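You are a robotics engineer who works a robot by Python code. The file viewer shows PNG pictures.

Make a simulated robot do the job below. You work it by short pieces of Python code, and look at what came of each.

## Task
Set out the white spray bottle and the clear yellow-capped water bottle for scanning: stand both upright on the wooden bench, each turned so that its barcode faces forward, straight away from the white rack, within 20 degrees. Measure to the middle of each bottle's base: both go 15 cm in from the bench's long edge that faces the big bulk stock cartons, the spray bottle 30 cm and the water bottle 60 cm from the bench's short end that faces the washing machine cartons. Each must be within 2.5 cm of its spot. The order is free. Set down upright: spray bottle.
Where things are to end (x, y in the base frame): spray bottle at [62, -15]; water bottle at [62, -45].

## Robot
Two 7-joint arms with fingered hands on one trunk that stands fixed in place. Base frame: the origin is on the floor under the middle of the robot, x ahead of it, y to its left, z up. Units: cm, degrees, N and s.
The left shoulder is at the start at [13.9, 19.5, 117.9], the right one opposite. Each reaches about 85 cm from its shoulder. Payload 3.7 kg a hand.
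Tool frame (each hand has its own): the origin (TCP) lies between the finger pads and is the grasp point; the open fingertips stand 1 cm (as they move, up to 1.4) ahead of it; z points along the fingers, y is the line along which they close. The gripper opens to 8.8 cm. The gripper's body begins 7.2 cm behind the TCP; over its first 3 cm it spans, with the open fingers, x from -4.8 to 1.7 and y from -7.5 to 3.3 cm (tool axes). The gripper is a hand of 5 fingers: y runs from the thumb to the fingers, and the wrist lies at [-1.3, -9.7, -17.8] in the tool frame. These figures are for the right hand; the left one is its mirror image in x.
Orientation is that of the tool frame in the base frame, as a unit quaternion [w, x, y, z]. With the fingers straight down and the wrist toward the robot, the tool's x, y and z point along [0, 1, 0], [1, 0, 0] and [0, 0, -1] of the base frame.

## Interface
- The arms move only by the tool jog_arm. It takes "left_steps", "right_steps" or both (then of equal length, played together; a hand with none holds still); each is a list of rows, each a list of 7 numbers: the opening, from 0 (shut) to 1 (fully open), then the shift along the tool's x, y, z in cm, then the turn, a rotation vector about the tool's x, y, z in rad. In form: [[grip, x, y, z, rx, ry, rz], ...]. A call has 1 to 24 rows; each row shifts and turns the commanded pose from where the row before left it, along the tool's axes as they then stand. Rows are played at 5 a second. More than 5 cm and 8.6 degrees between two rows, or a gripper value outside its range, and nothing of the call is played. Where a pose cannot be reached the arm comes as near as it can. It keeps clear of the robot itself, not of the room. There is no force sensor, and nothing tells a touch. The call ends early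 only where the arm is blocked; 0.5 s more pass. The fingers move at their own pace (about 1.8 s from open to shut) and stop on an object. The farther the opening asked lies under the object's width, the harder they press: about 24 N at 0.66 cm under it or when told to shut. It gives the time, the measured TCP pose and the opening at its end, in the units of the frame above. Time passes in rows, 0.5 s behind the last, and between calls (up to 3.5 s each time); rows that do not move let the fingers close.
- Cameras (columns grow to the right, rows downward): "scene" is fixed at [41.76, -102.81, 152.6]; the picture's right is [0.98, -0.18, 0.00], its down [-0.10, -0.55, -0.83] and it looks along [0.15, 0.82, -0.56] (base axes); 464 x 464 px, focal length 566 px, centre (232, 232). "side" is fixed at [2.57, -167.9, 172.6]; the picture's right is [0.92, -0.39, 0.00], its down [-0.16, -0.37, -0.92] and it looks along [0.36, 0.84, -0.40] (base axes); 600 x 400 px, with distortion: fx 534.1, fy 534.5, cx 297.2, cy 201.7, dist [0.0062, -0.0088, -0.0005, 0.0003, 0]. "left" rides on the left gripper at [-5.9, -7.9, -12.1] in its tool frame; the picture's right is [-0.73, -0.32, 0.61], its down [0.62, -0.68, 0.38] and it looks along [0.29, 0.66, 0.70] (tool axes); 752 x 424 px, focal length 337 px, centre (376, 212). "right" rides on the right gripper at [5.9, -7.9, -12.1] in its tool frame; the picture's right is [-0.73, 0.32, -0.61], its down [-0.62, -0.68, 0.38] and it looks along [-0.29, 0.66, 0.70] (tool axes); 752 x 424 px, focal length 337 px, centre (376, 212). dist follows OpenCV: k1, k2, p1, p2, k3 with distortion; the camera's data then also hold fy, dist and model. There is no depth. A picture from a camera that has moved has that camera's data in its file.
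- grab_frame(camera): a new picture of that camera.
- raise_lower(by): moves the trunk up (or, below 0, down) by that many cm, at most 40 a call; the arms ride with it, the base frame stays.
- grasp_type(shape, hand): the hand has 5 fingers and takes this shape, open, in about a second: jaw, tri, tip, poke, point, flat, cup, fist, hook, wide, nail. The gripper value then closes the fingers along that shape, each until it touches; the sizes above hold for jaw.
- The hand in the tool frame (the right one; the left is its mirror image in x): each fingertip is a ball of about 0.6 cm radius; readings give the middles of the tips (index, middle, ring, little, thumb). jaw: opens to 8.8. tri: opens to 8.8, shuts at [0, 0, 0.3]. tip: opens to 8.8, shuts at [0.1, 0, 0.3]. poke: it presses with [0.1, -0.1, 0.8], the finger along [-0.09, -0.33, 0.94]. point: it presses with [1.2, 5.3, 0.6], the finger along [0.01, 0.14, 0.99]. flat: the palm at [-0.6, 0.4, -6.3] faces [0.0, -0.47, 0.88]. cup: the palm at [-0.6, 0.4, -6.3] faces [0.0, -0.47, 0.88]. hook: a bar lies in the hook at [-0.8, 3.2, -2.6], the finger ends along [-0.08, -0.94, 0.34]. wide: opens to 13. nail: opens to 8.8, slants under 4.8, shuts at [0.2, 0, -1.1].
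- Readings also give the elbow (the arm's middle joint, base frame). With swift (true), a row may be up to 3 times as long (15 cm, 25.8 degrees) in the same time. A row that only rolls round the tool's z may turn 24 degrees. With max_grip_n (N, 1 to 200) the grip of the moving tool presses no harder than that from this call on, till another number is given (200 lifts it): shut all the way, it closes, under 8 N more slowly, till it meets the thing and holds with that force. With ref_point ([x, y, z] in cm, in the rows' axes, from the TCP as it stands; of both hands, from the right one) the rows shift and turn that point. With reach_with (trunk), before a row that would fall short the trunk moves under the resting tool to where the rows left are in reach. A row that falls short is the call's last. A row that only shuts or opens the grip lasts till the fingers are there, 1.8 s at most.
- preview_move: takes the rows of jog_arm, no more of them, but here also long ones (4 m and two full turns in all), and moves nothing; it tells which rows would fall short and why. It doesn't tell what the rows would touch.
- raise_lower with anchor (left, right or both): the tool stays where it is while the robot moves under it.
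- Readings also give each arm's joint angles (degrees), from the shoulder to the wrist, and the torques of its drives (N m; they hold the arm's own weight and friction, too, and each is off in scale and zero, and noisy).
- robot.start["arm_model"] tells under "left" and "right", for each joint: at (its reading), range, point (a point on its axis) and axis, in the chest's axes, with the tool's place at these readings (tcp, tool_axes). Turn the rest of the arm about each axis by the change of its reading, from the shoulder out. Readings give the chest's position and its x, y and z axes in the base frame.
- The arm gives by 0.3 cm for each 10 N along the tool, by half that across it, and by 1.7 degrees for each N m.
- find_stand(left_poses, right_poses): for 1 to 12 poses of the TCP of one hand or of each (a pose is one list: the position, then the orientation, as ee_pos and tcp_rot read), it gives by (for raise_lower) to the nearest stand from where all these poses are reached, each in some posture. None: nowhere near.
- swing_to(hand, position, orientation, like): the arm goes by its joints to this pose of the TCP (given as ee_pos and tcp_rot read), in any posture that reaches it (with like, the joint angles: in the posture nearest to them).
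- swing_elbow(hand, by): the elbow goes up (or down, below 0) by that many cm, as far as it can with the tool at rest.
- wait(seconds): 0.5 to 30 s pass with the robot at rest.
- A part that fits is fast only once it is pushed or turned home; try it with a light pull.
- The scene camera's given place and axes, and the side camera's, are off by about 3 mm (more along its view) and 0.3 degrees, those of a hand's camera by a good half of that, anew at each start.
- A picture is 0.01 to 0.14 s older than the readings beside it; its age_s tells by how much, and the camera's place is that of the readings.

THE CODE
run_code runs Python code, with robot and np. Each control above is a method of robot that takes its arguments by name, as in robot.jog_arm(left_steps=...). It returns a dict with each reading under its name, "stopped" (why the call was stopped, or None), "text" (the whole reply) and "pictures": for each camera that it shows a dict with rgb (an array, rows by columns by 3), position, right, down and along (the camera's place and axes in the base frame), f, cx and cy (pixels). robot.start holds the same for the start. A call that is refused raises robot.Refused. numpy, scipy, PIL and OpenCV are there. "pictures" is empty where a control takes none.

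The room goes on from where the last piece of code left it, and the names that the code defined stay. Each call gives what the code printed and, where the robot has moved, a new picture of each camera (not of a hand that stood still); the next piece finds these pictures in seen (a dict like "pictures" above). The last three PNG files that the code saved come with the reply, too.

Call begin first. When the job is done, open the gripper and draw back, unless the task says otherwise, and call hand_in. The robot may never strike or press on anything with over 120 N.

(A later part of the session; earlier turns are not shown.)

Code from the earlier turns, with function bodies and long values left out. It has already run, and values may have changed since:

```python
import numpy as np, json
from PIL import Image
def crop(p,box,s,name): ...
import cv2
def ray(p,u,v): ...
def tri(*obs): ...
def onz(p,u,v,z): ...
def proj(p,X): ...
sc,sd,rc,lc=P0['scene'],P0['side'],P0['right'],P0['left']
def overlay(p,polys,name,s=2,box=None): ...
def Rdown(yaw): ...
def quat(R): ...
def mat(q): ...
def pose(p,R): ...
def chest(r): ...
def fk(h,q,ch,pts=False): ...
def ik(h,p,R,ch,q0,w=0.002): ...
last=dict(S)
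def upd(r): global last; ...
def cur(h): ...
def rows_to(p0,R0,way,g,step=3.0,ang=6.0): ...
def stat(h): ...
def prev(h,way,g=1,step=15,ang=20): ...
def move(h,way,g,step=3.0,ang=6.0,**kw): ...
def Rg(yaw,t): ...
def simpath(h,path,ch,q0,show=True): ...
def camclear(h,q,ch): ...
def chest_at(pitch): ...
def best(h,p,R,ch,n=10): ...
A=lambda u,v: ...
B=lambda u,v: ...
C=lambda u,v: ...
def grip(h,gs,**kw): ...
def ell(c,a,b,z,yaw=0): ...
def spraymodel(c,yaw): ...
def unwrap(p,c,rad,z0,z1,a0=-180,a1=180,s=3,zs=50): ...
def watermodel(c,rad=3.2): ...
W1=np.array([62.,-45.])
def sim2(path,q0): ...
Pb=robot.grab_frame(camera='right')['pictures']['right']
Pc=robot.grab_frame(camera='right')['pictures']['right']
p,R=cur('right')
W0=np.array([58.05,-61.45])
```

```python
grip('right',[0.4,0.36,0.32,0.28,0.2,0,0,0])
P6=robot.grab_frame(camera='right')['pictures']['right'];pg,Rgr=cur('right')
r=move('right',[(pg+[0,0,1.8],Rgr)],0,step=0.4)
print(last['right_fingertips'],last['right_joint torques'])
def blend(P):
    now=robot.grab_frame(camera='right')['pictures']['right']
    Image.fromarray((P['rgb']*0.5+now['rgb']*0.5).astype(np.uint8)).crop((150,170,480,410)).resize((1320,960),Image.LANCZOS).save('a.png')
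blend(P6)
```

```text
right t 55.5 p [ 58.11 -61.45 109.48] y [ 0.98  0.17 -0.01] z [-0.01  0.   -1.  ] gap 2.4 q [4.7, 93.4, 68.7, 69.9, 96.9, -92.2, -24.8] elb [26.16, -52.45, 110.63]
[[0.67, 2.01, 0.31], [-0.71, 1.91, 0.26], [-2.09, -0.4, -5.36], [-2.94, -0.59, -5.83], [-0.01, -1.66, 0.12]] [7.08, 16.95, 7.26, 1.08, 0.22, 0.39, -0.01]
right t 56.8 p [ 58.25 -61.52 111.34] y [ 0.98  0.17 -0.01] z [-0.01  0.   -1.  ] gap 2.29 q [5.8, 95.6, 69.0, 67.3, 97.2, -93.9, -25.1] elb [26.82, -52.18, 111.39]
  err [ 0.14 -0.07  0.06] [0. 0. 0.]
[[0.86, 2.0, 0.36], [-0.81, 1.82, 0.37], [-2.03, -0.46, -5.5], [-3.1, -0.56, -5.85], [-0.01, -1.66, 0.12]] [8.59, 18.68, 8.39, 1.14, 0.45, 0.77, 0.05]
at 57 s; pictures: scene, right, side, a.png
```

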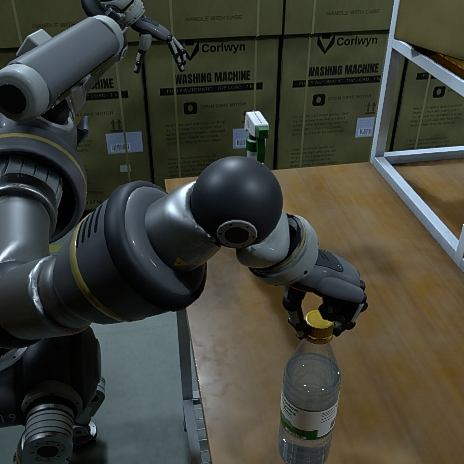

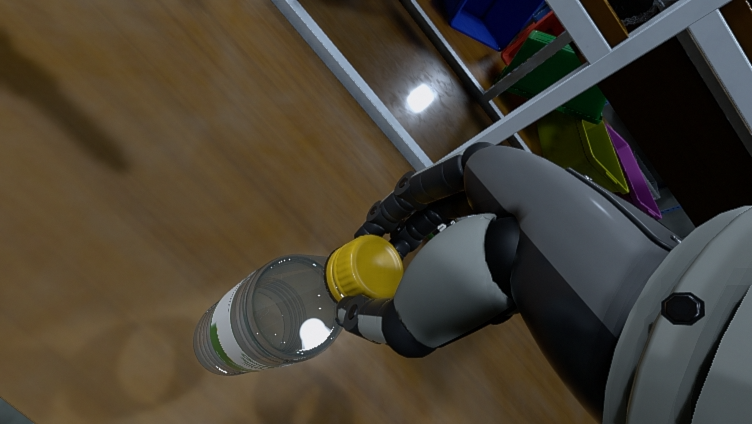

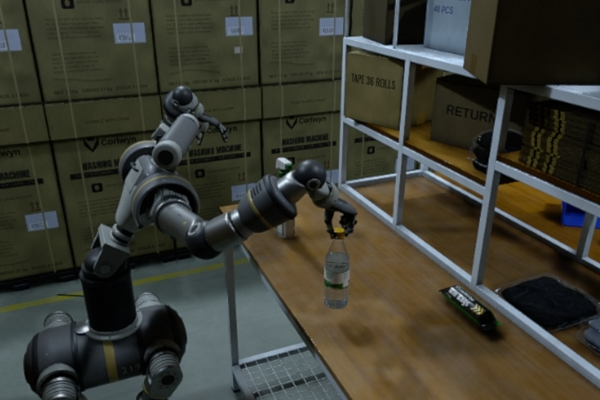

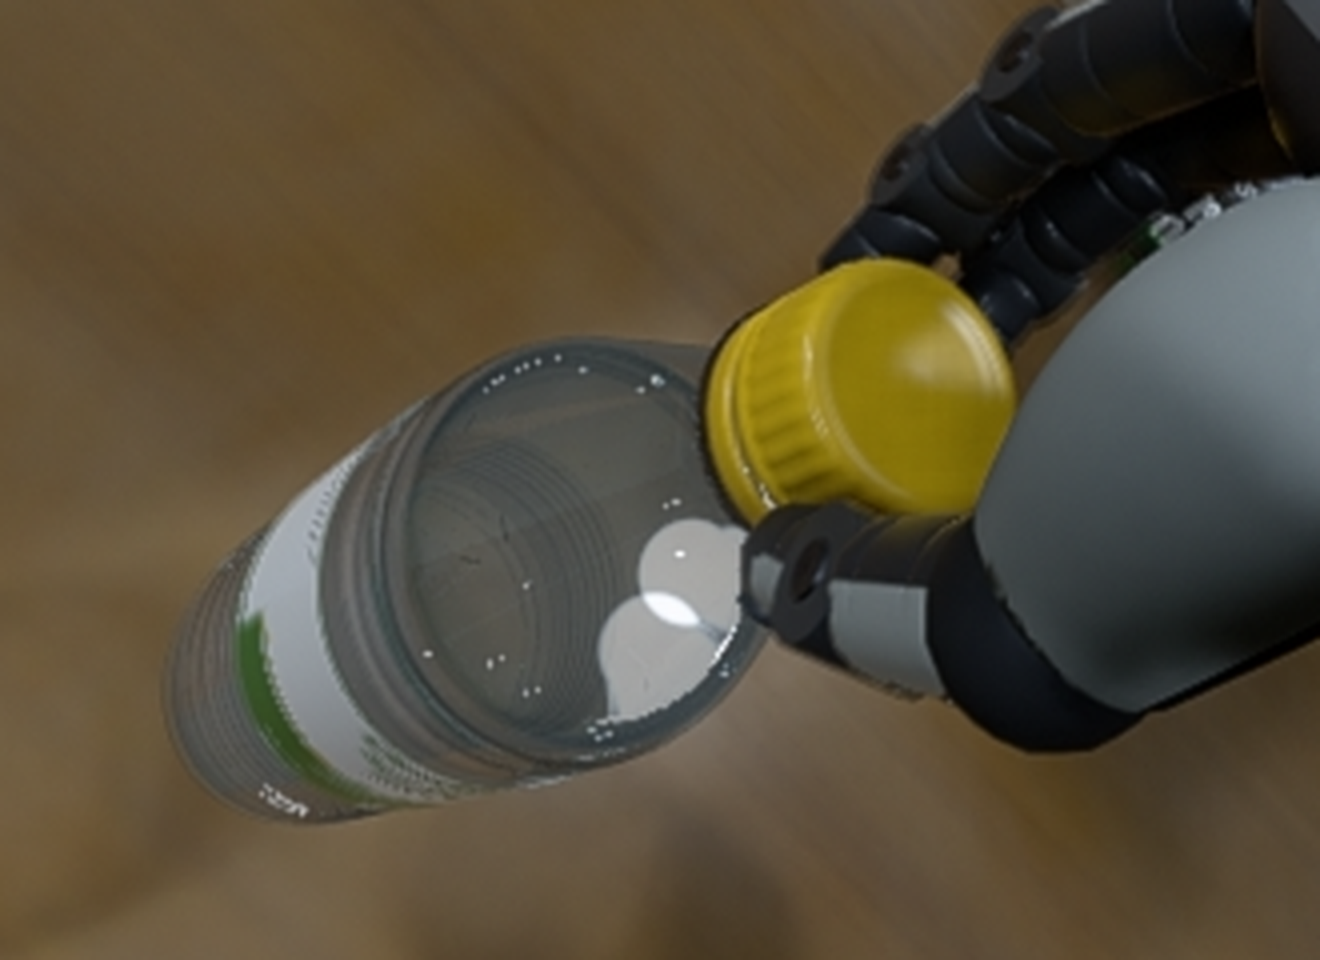

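```python
R1=Rg(-60,0);off=0.3
p1=np.array([*W1,111.2])-off*R1[:,1]
r=move('right',[(p1,R1)],0,step=0.8,ang=3)
upd(robot.wait(seconds=1.5));print(last['right_fingertips'],last['right_joint torques'])
blend(P6)
s=robot.grab_frame(camera='scene')['pictures']['scene']
overlay(s,[(P+[0,0,1.7],c) for P,c in watermodel(W1+[0.25,0.2])],'b.png',7,(255,235,340,395))
```

```text
right t 62.2 p [ 61.89 -44.66 111.03] y [ 0.49 -0.87  0.  ] z [ 0. -0. -1.] gap 2.32 q [2.2, 107.7, 64.6, 105.8, 73.2, -110.0, 79.9] elb [31.04, -50.41, 116.62]
  err [ 0.04  0.08 -0.17] [-0.22 -0.06 -0.34]
[[0.63, 2.12, 0.32], [-0.81, 1.82, 0.37], [-2.03, -0.46, -5.5], [-3.1, -0.56, -5.85], [-0.01, -1.66, 0.12]] [11.75, 12.17, 9.36, -2.12, -0.82, 0.18, 0.04]
at 64 s; pictures: scene, right, side, a.png, b.png
```

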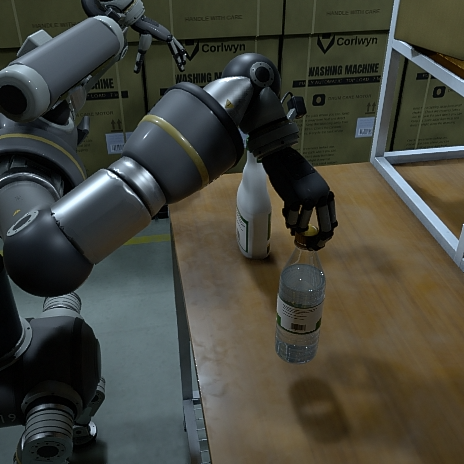

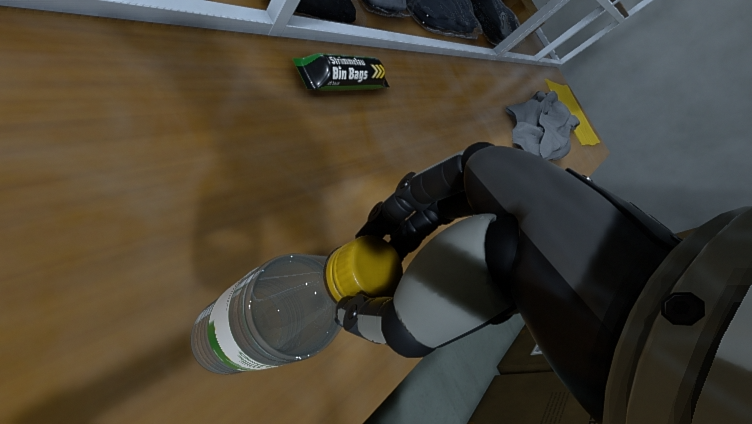

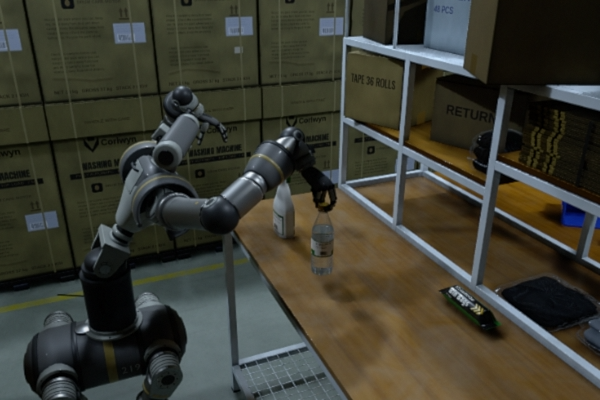

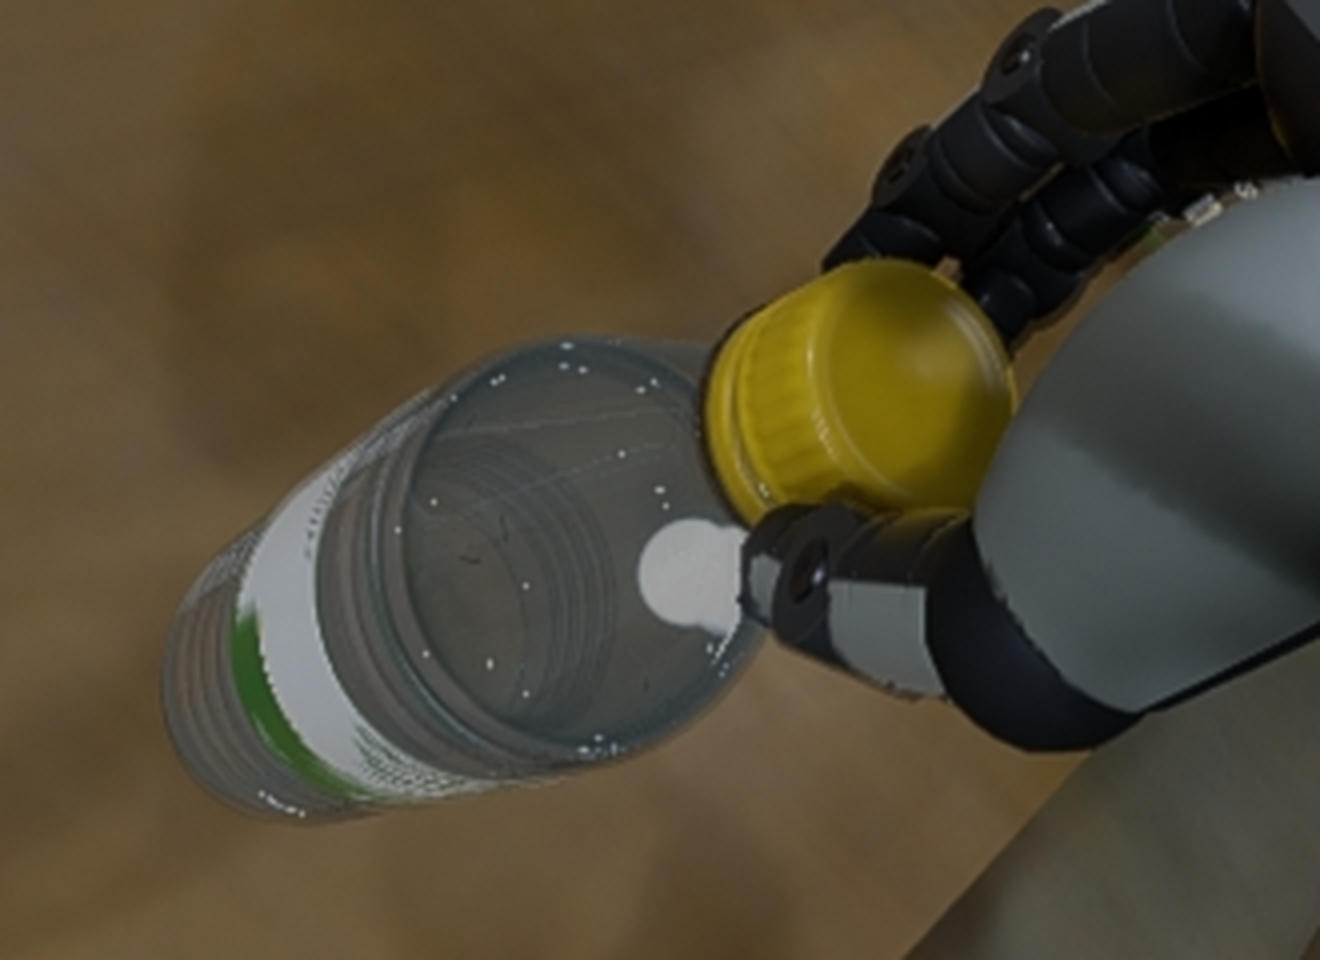

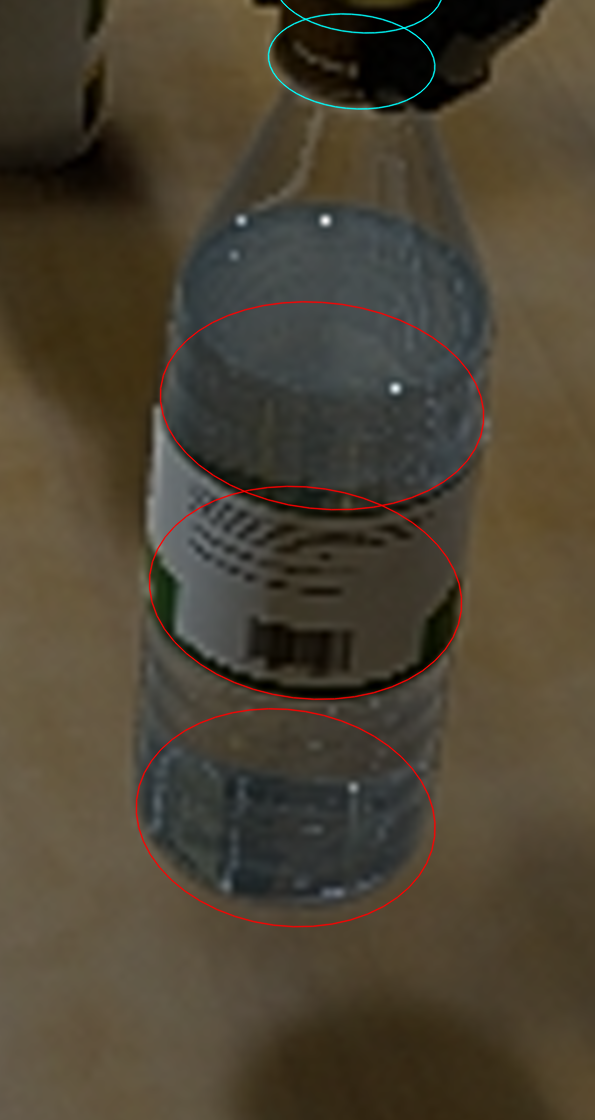

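```python
r=move('right',[([*p1[:2],109.9],R1)],0,step=0.35);print(last['right_joint torques'])
r=move('right',[([*p1[:2],109.3],R1)],0,step=0.15);print(last['right_joint torques'],last['right_fingertips'])
blend(P6)
```

```text
right t 65.6 p [ 61.84 -44.8  109.87] y [ 0.5  -0.86 -0.  ] z [ 0.  0. -1.] gap 2.28 q [1.6, 106.5, 63.9, 107.0, 72.8, -108.7, 80.3] elb [30.78, -50.69, 115.32]
  err [-0.01 -0.06 -0.03] [ 0.14 -0.08  0.13]
[11.74, 12.5, 9.65, -2.37, -0.84, 0.16, 0.03]
right t 66.6 p [ 61.89 -44.77 109.55] y [ 0.5  -0.86 -0.  ] z [ 0.  0. -1.] gap 2.3 q [1.4, 106.2, 63.6, 107.5, 72.5, -108.4, 80.6] elb [30.61, -50.38, 115.67]
  err [ 0.04 -0.03  0.25] [ 0.17 -0.19  0.13]
[10.19, 11.42, 8.51, -2.02, -0.64, 0.2, 0.03] [[0.7, 1.93, 0.26], [-0.71, 1.76, 0.29], [-2.03, -0.46, -5.5], [-3.1, -0.56, -5.85], [-0.16, -1.76, 0.18]]
at 67 s; pictures: scene, right, side, a.png
```

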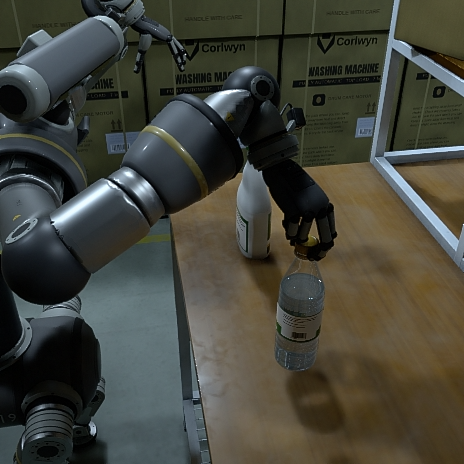

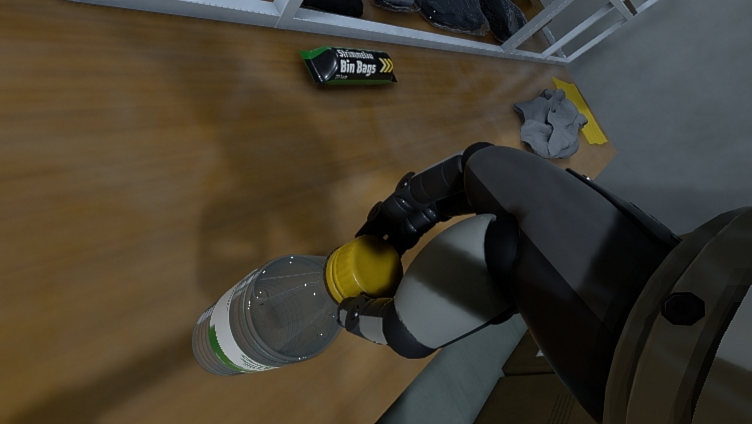

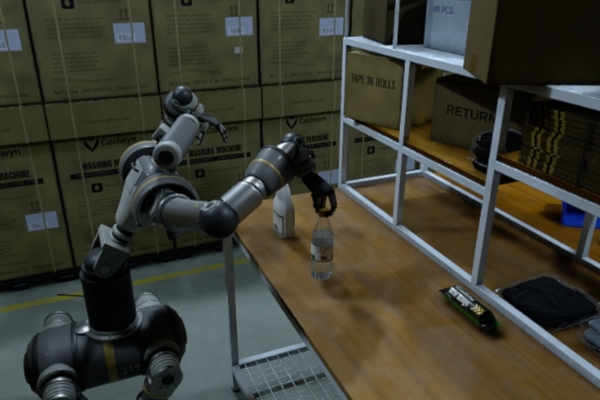

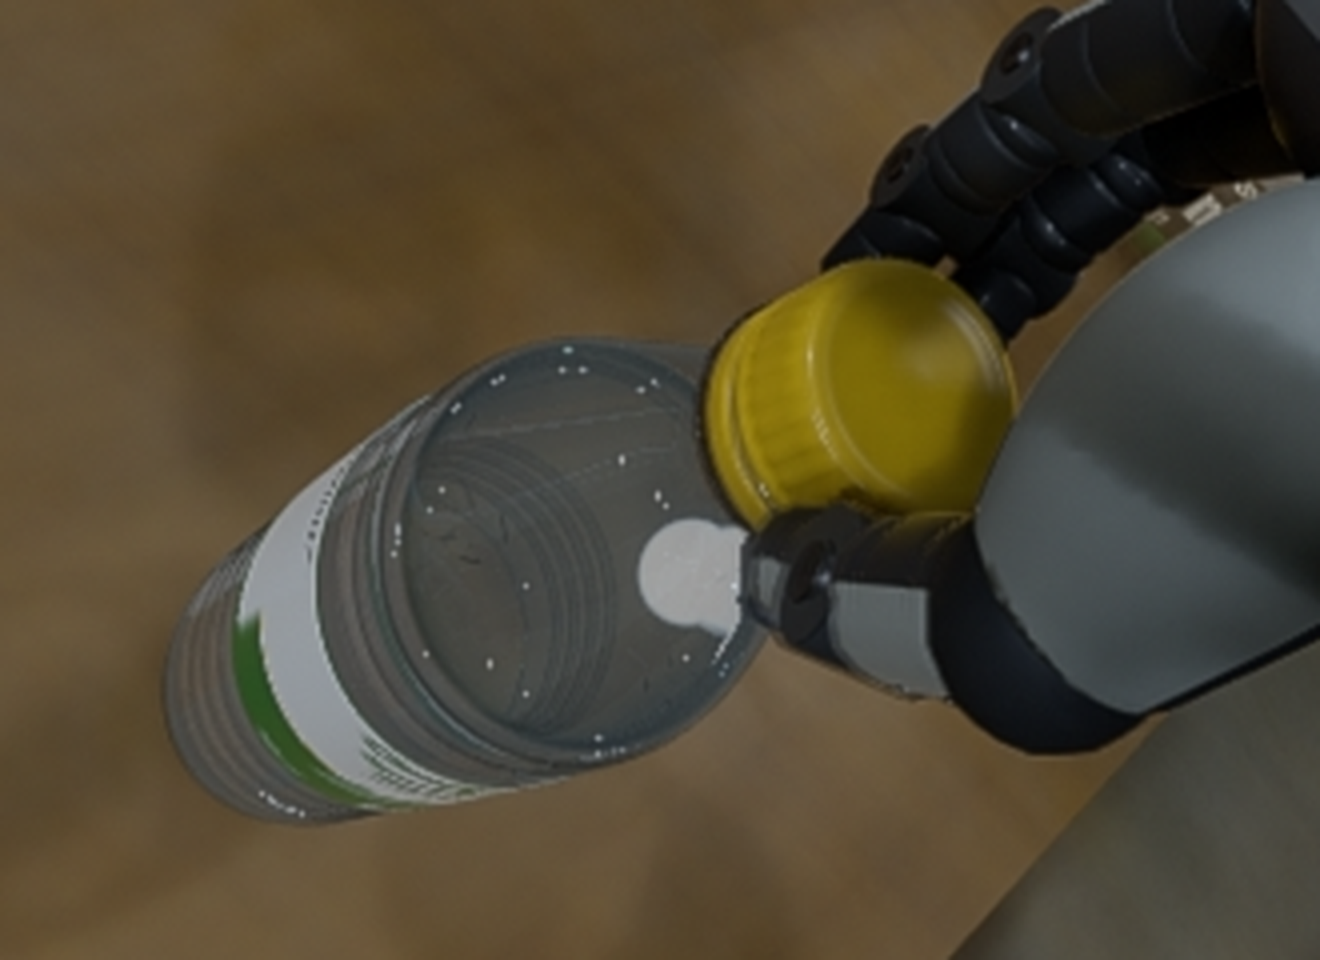

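```python
grip('right',[0.18,0.22,0.26,0.3,0.34,0.38,0.45,0.55,0.7,0.7])
r=move('right',[([*p1[:2],113.5],R1)],0.7,step=1)
Pb=robot.grab_frame(camera='right')['pictures']['right']
r=move('right',[([*W1,114],Rg(35,0))],0.7,step=1,ang=6)
Pc=robot.grab_frame(camera='right')['pictures']['right']
s=robot.grab_frame(camera='scene')['pictures']['scene']
def capfind(p,guess):
    hsv=cv2.cvtColor(p['rgb'],cv2.COLOR_RGB2HSV)
    m=((hsv[...,0]>19)&(hsv[...,0]<34)&(hsv[...,1]>190)).astype(np.uint8)
    return m
def cropmark(p,X,half,s):
    u,v=proj(p,X)[0];b=(int(u-half),int(v-half),int(u+half),int(v+half))
    im=np.array(Image.fromarray(p['rgb']).crop(b).resize((2*half*s,2*half*s),Image.LANCZOS))
    q=(proj(p,ell(X[:2],1.5,1.5,X[2]))-b[:2])*s
    cv2.polylines(im,[np.round(q*16).astype(np.int32)],False,(0,255,255),1,cv2.LINE_AA,4);return im,b
X=np.array([*W1,110.25])
ims=[cropmark(Pb,X,50,5),cropmark(Pc,X,50,5),cropmark(s,X,25,10)];print([i[1] for i in ims])
Image.fromarray(np.hstack([i[0] for i in ims])).save('a.png')
```

```text
right t 69.7 p [ 61.95 -44.76 109.44] y [ 0.5  -0.86 -0.  ] z [ 0.  0. -1.] gap 6.03 q [1.3, 106.2, 63.5, 107.6, 72.6, -108.3, 80.8] elb [30.61, -50.38, 115.67]
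[[0.69, 3.66, 0.3], [-0.69, 3.67, 0.32], [-2.07, -0.61, -4.65], [-2.98, -0.68, -5.23], [0.01, -3.61, 0.16]] [9.88, 11.19, 8.09, -1.86, -0.45, 0.05, 0.0]
right t 71.2 p [ 61.71 -44.56 113.63] y [ 0.5  -0.87 -0.  ] z [-0.01 -0.   -1.  ] gap 6.03 q [5.4, 110.3, 62.4, 102.4, 75.3, -110.4, 78.0] elb [31.29, -49.83, 118.12]
  err [-0.14  0.18  0.13] [-0.09  0.33 -0.09]
right t 74.7 p [ 62.11 -45.08 113.83] y [0.82 0.57 0.  ] z [ 0.01 -0.   -1.  ] gap 6.03 q [4.9, 102.6, 65.0, 83.6, 115.3, -89.1, -24.1] elb [28.89, -51.33, 114.72]
  err [ 0.11 -0.08 -0.17] [-0.16 -0.31 -0.18]
[(282, 233, 382, 333), (272, 244, 372, 344), (278, 218, 328, 268)]
at 75 s; pictures: scene, right, side, a.png
```

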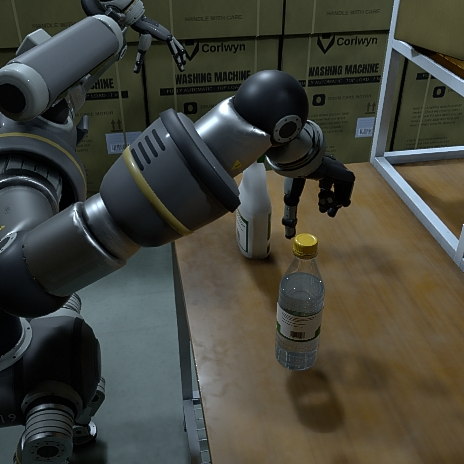

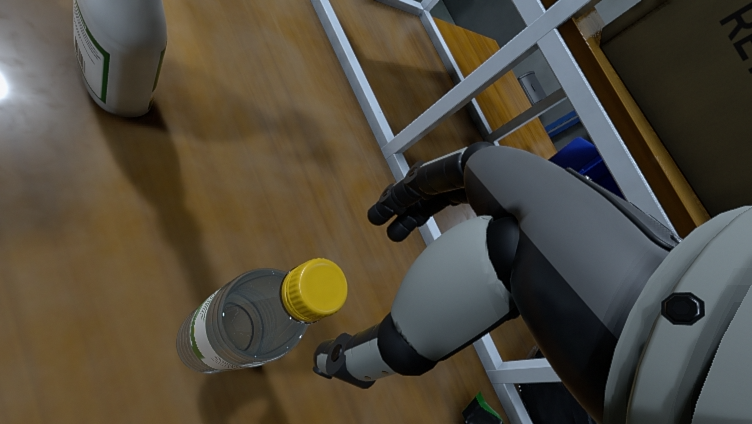

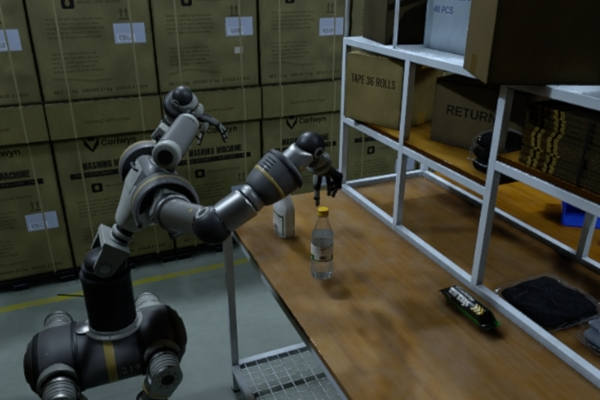

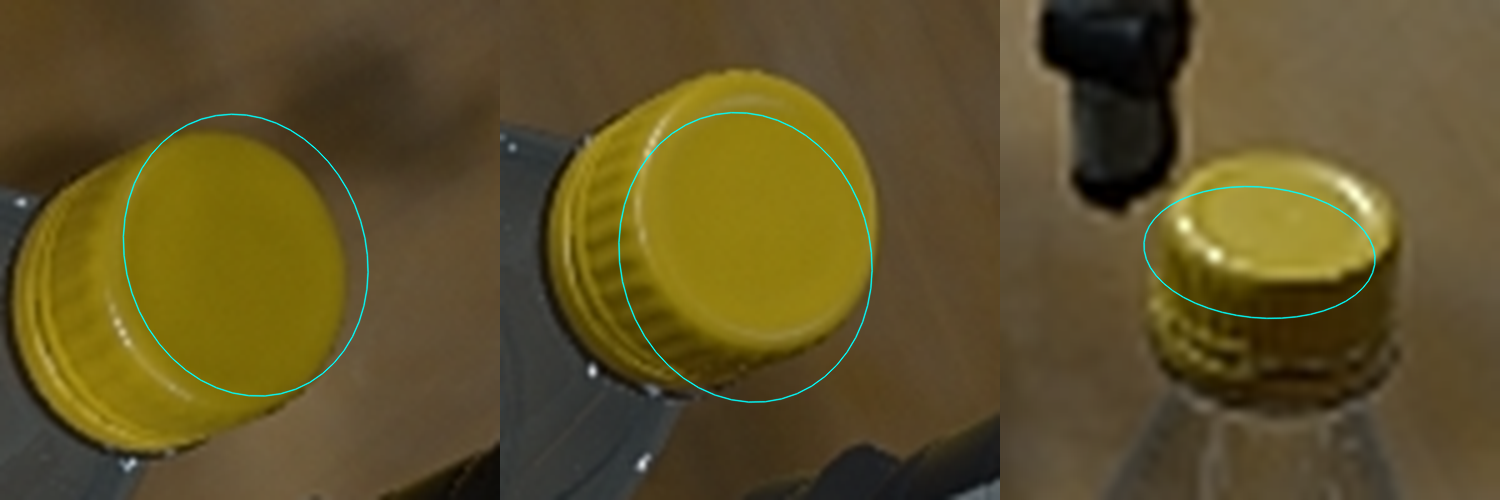

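```python
X,e=tri((Pb,282+226/5,233+272/5),(Pc,272+255/5,244+208/5),(s,278+283/10,218+215/10));print(X,e)
print(onz(Pc,272+255/5,244+208/5,110.25));cs=onz(s,278+283/10,218+215/10,110.25);print(cs)
Image.fromarray(unwrap(s,cs,3.3,93,102,-210,-10,s=5)).save('a.png')
overlay(s,watermodel(cs,3.3),'b.png',7,(260,228,340,378))
```

```text
[ 62.17 -44.57 110.45] [0.23 0.05 0.26]
[ 62.25 -44.6  110.25]
[ 62.55 -44.27 110.25]
at 75 s; pictures: a.png, b.png
```

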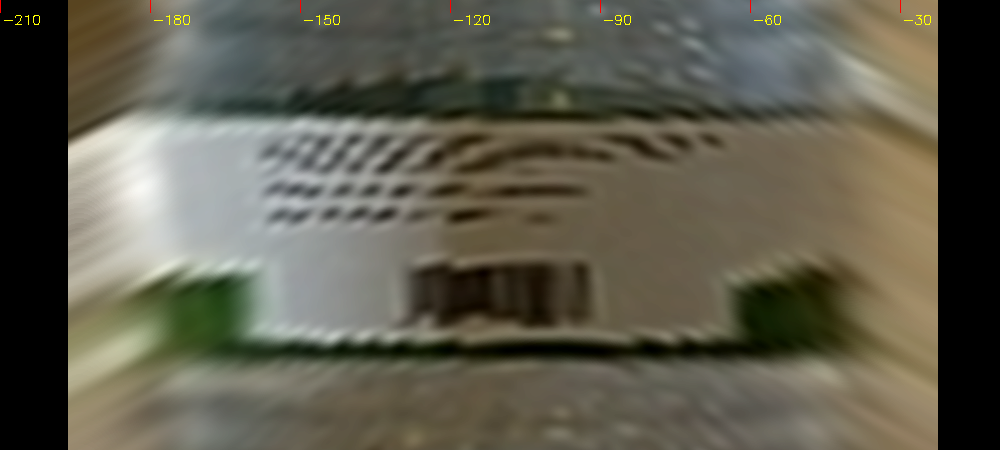

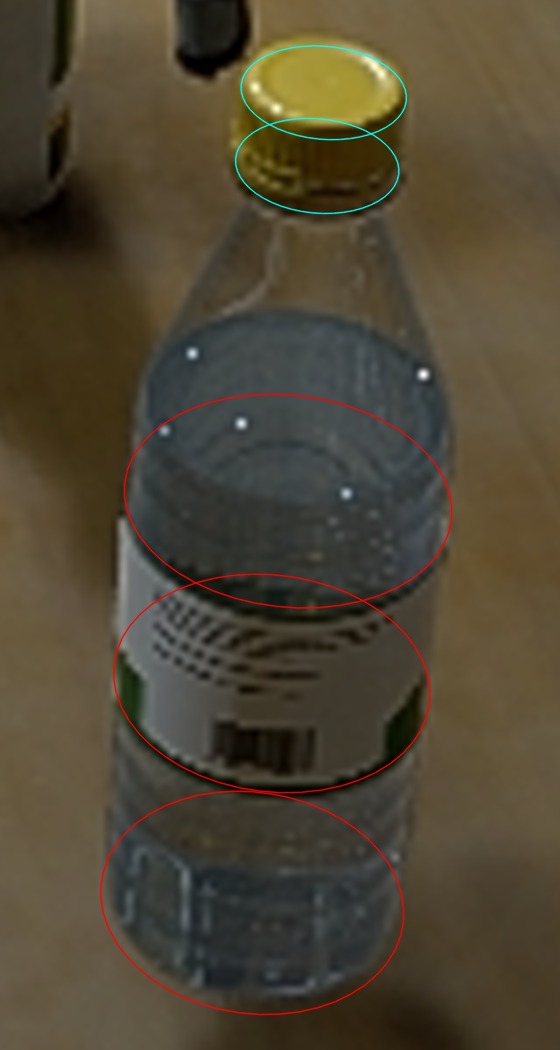

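```python
R2=Rg(35,0);p2=np.array([62.2,-44.6,109.5])-0.2*R2[:,1]
r=move('right',[(p2+[0,0,2.5],R2)],0.7,step=1)
r=move('right',[(p2,R2)],0.7,step=0.7)
grip('right',[0.55,0.45,0.45,0.4,0.36,0.32,0.28,0.2,0,0,0])
P7=robot.grab_frame(camera='right')['pictures']['right'];pg,Rgr=cur('right')
r=move('right',[(pg+[0,0,1.4],Rgr)],0,step=0.4)
print(last['right_fingertips'],last['right_joint torques']);blend(P7)
```

```text
right t 75.3 p [ 62.03 -44.8  112.08] y [ 0.82  0.58 -0.  ] z [-0. -0. -1.] gap 6.03 q [4.3, 100.7, 64.1, 86.4, 114.9, -87.8, -23.9] elb [28.5, -51.63, 113.56]
  err [-0.01 -0.09  0.08] [-0.05  0.15  0.33]
right t 76.5 p [ 61.88 -44.63 109.39] y [ 0.82  0.57 -0.  ] z [-0.  0. -1.] gap 6.03 q [3.5, 98.0, 62.6, 90.1, 113.4, -85.1, -23.1] elb [27.52, -52.14, 112.01]
  err [-0.16  0.08 -0.11] [ 0.    0.26 -0.28]
right t 79.8 p [ 61.87 -44.69 109.42] y [ 0.82  0.57 -0.01] z [-0.01 -0.   -1.  ] gap 2.26 q [3.5, 98.0, 62.6, 90.1, 113.3, -85.1, -23.1] elb [27.52, -52.14, 112.01]
[[0.82, 1.83, 0.33], [-0.72, 1.97, 0.33], [-2.05, -0.62, -5.4], [-3.18, -0.42, -5.88], [0.0, -1.72, 0.17]] [9.44, 14.75, 9.07, -0.68, 0.32, 0.57, 0.02]
right t 81.1 p [ 62.   -44.66 110.85] y [ 0.82  0.57 -0.  ] z [-0.  0. -1.] gap 2.18 q [4.2, 99.6, 62.9, 88.1, 114.2, -86.3, -23.2] elb [28.23, -51.84, 112.93]
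  err [0.13 0.03 0.03] [ 0.1  -0.05 -0.  ]
[[0.82, 1.83, 0.33], [-0.7, 1.91, 0.3], [-2.07, -0.42, -5.45], [-3.18, -0.42, -5.88], [0.0, -1.72, 0.17]] [10.81, 14.58, 9.85, -0.84, 0.3, 0.71, 0.02]
at 81 s; pictures: scene, right, side, a.png
```

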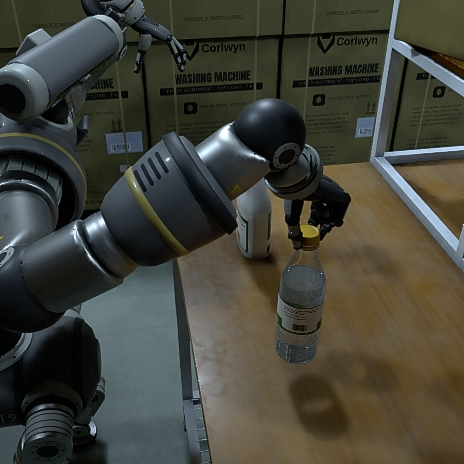

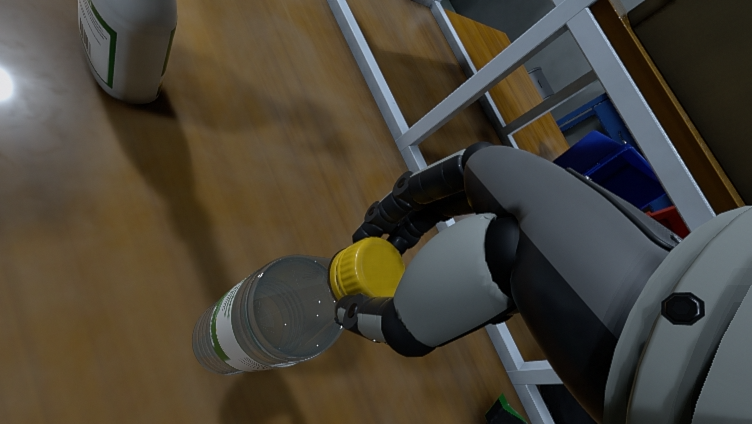

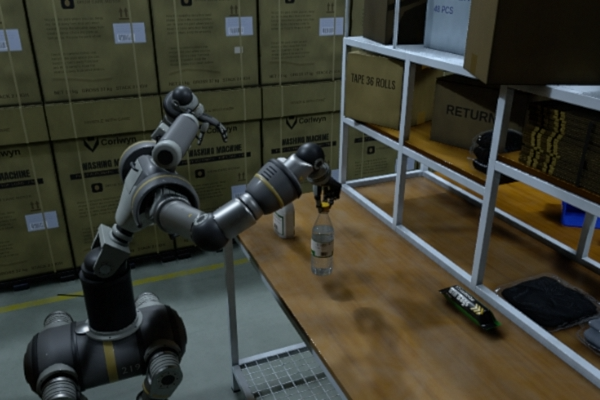

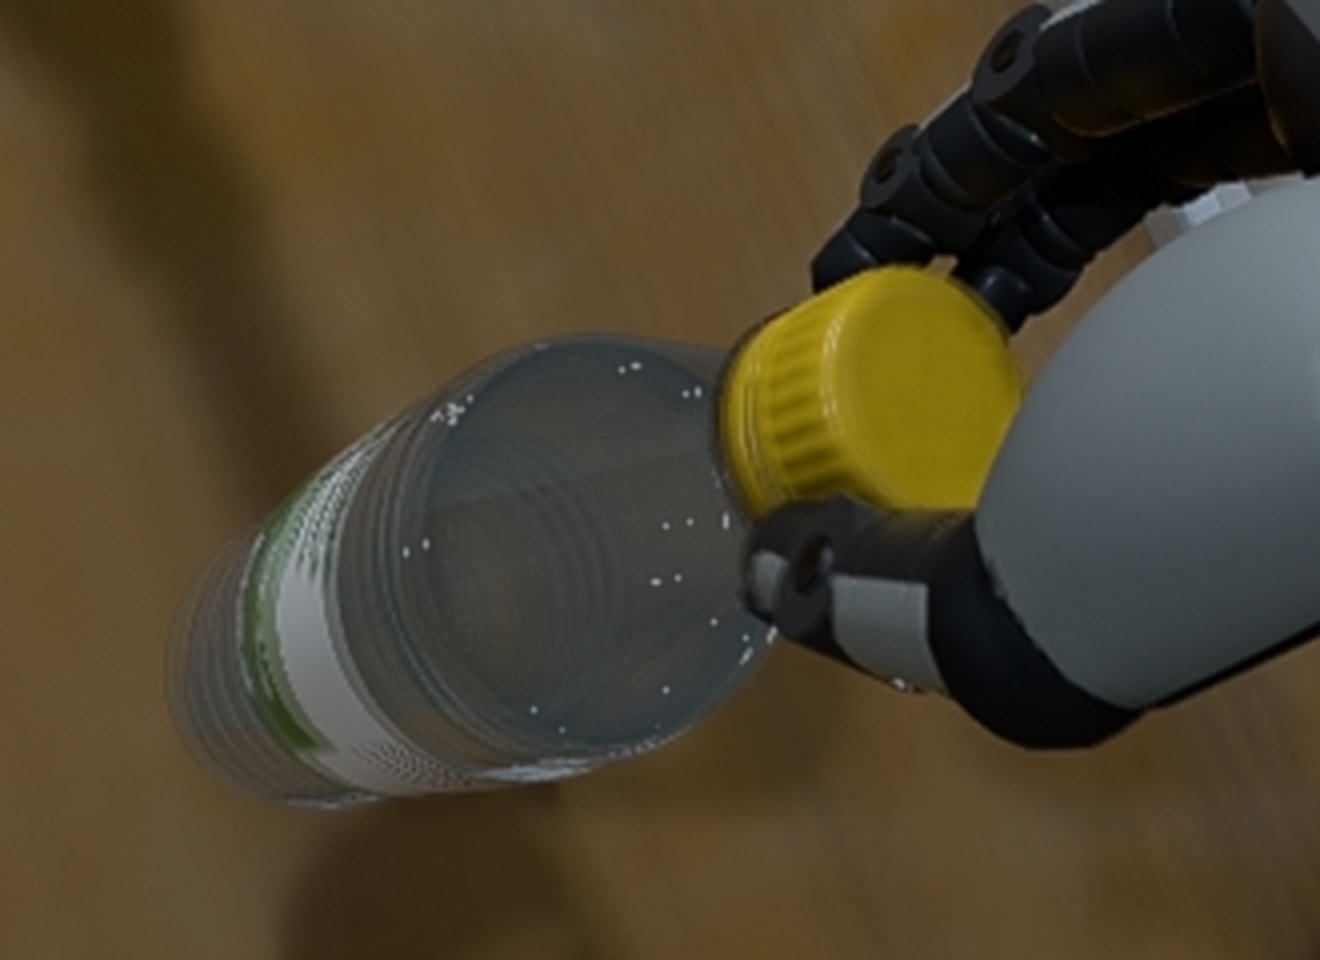

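```python
R3=Rg(-35,0);p3=np.array([*W1,110.9])-0.15*R3[:,1]
r=move('right',[(p3,R3)],0,step=0.8,ang=3)
upd(robot.wait(seconds=1.5))
r=move('right',[([*p3[:2],109.9],R3)],0,step=0.3);print(last['right_joint torques'])
r=move('right',[([*p3[:2],109.25],R3)],0,step=0.15);print(last['right_joint torques'],last['right_fingertips'])
blend(P7)
```

```text
right t 88.3 p [ 61.9  -44.86 110.87] y [ 0.82 -0.57 -0.  ] z [ 0.  0. -1.] gap 2.18 q [8.6, 101.1, 61.3, 107.4, 77.2, -97.6, 55.2] elb [28.6, -51.71, 113.99]
  err [ 0.02  0.05 -0.03] [ 0.15 -0.05  0.03]
right t 91.1 p [ 61.77 -45.01 109.86] y [ 0.82 -0.57  0.  ] z [ 0.  0. -1.] gap 2.2 q [8.3, 100.1, 60.7, 108.5, 76.5, -97.0, 55.7] elb [28.15, -51.59, 113.28]
  err [-0.11 -0.1  -0.04] [ 0.05 -0.1   0.03]
[10.0, 13.49, 9.52, -1.67, -0.76, 0.56, 0.06]
right t 92.5 p [ 61.91 -44.82 109.43] y [ 0.82 -0.57  0.  ] z [ 0. -0. -1.] gap 2.17 q [8.0, 100.0, 60.3, 109.1, 76.1, -96.5, 56.2] elb [28.15, -51.86, 113.39]
  err [0.03 0.09 0.18] [-0.05 -0.15  0.03]
[8.08, 13.15, 7.52, -1.42, -0.17, 0.11, 0.01] [[0.74, 1.79, 0.28], [-0.75, 1.93, 0.26], [-2.07, -0.42, -5.45], [-3.18, -0.42, -5.88], [0.04, -1.82, 0.13]]
at 93 s; pictures: scene, right, side, a.png
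```

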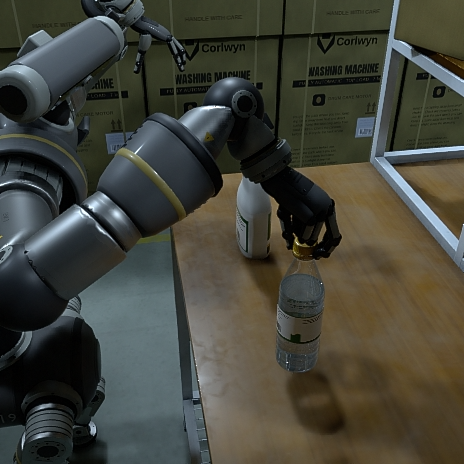

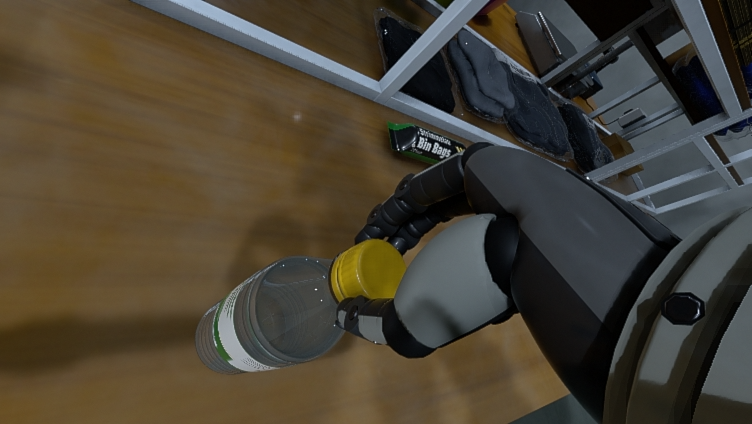

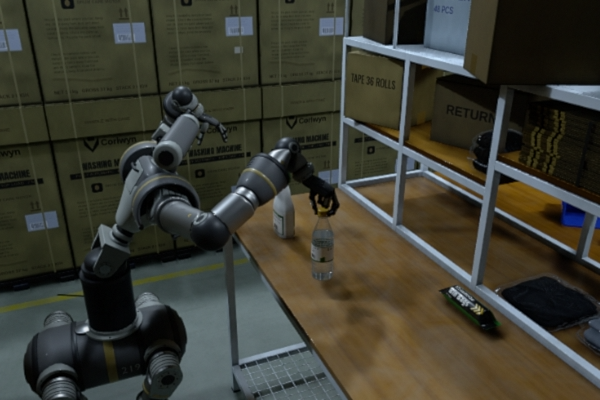

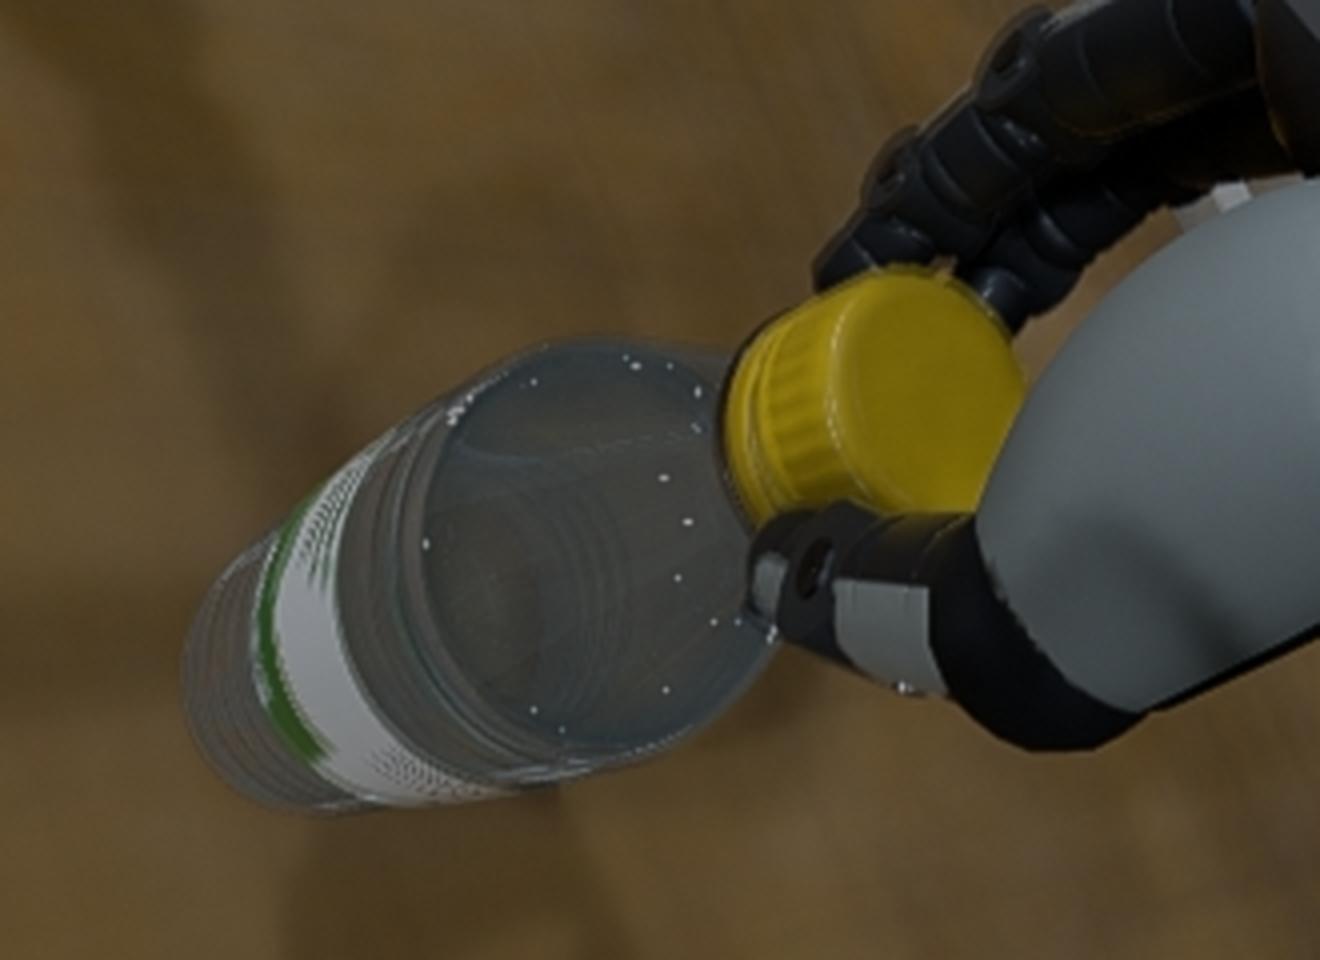

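```python
grip('right',[0.18,0.22,0.26,0.3,0.34,0.38,0.45,0.55,0.7,0.7])
r=move('right',[([*p3[:2],115],R3)],0.7,step=1)
way=[([52,-48,116],Rg(-10,0)),([44,-52,113],Rg(0,0))]
prev('right',way,g=0.7)
r=move('right',way[:1],1);r=move('right',way[1:],1)
```

```text
right t 95.7 p [ 61.83 -44.78 109.15] y [ 0.82 -0.57  0.  ] z [ 0.  0. -1.] gap 6.1 q [7.9, 99.8, 60.2, 109.2, 76.1, -96.4, 56.3] elb [28.27, -51.54, 113.18]
[[0.73, 3.65, 0.3], [-0.69, 3.67, 0.28], [-2.1, -0.45, -4.74], [-2.93, -0.67, -5.13], [-0.04, -3.73, 0.3]] [8.7, 12.71, 8.11, -1.62, -0.39, 0.23, -0.02]
right t 97.5 p [ 61.91 -44.83 115.22] y [ 0.82 -0.57 -0.  ] z [-0.  0. -1.] gap 6.1 q [7.3, 105.7, 66.0, 101.0, 79.7, -100.5, 52.4] elb [29.51, -50.65, 116.25]
  err [0.03 0.08 0.22] [0.15 0.21 0.03]
3 every row is in reach
right fingertips at the last pose, as now bent (base frame): [[47.7, -51.4, 112.6], [47.8, -52.8, 112.6], [43.6, -54.2, 117.6], [43.4, -55.1, 118.1], [40.4, -52.2, 112.6]]
right t 99.0 p [ 52.14 -48.19 115.76] y [ 0.98 -0.17  0.01] z [ 0.01 -0.   -1.  ] gap 8.26 q [19.1, 89.4, 72.1, 105.6, 88.2, -108.1, 21.8] elb [24.44, -52.99, 109.16]
  err [ 0.14 -0.19 -0.24] [-0.03 -0.32  0.02]
right t 100.2 p [ 44.16 -51.91 112.86] y [ 1.  0. -0.] z [-0.  0. -1.] gap 8.26 q [3.5, 77.3, 95.5, 107.1, 93.3, -115.1, 4.9] elb [20.04, -52.48, 103.4]
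  err [ 0.16  0.09 -0.14] [0.   0.16 0.  ]
at 100 s; pictures: scene, right, side
```

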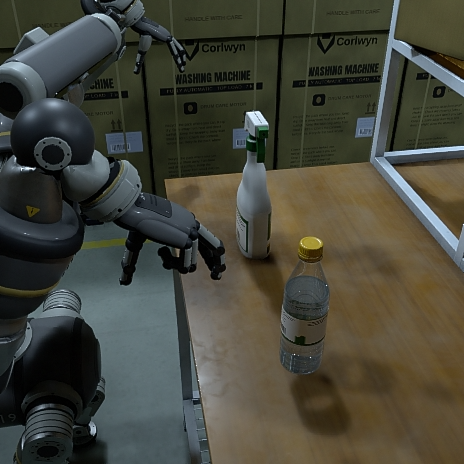

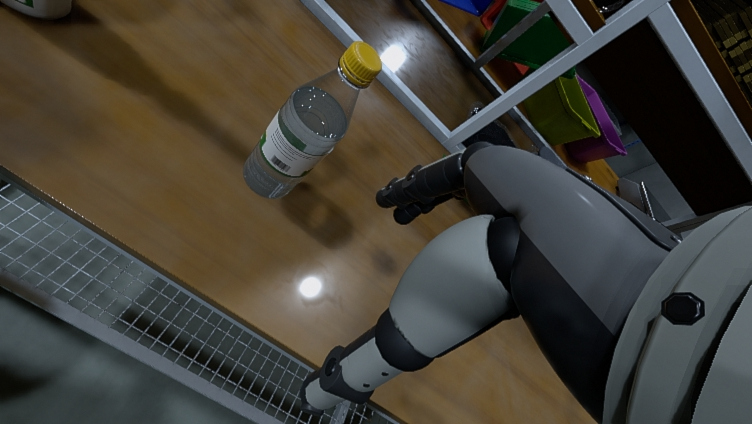

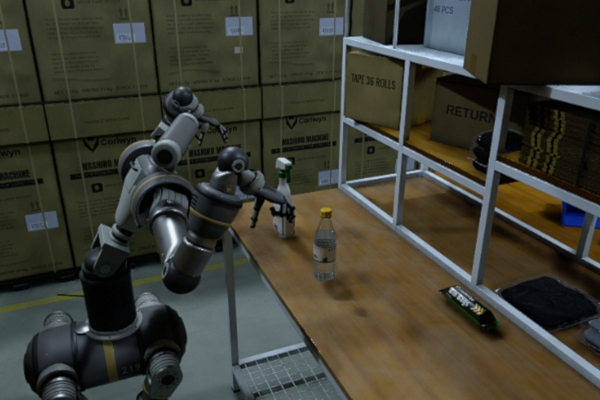

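```python
P8={k:dict(v) for k,v in seen.items()}
X,e=tri((P8['right'],364.5,56.5),(P8['scene'],311,243.5),(P8['side'],326,210));print(X,e)
cr=onz(P8['right'],364.5,56.5,110.25);print(cr,onz(P8['scene'],311,243.5,110.25))
overlay(P8['right'],watermodel(cr,3.3),'a.png',5,(220,25,400,215))
Image.fromarray(unwrap(P8['right'],cr,3.3,93,102,-280,-80,s=5)).save('b.png')
way=[([44,-40,114],Rg(10,0)),([46,-24,114],Rg(10,0))]
prev('right',way)
```

```text
[ 62.86 -45.4  110.12] [0.18 0.19 0.07]
[ 62.28 -45.48 110.25] [ 62.88 -45.26 110.25]
3 every row is in reach
right fingertips at the last pose, as now bent (base frame): [[50.5, -22.5, 114.0], [50.8, -23.9, 113.9], [45.6, -26.2, 118.9], [45.6, -27.1, 119.4], [40.8, -24.9, 114.1]]
at 100 s; pictures: scene, side, a.png, b.png
```

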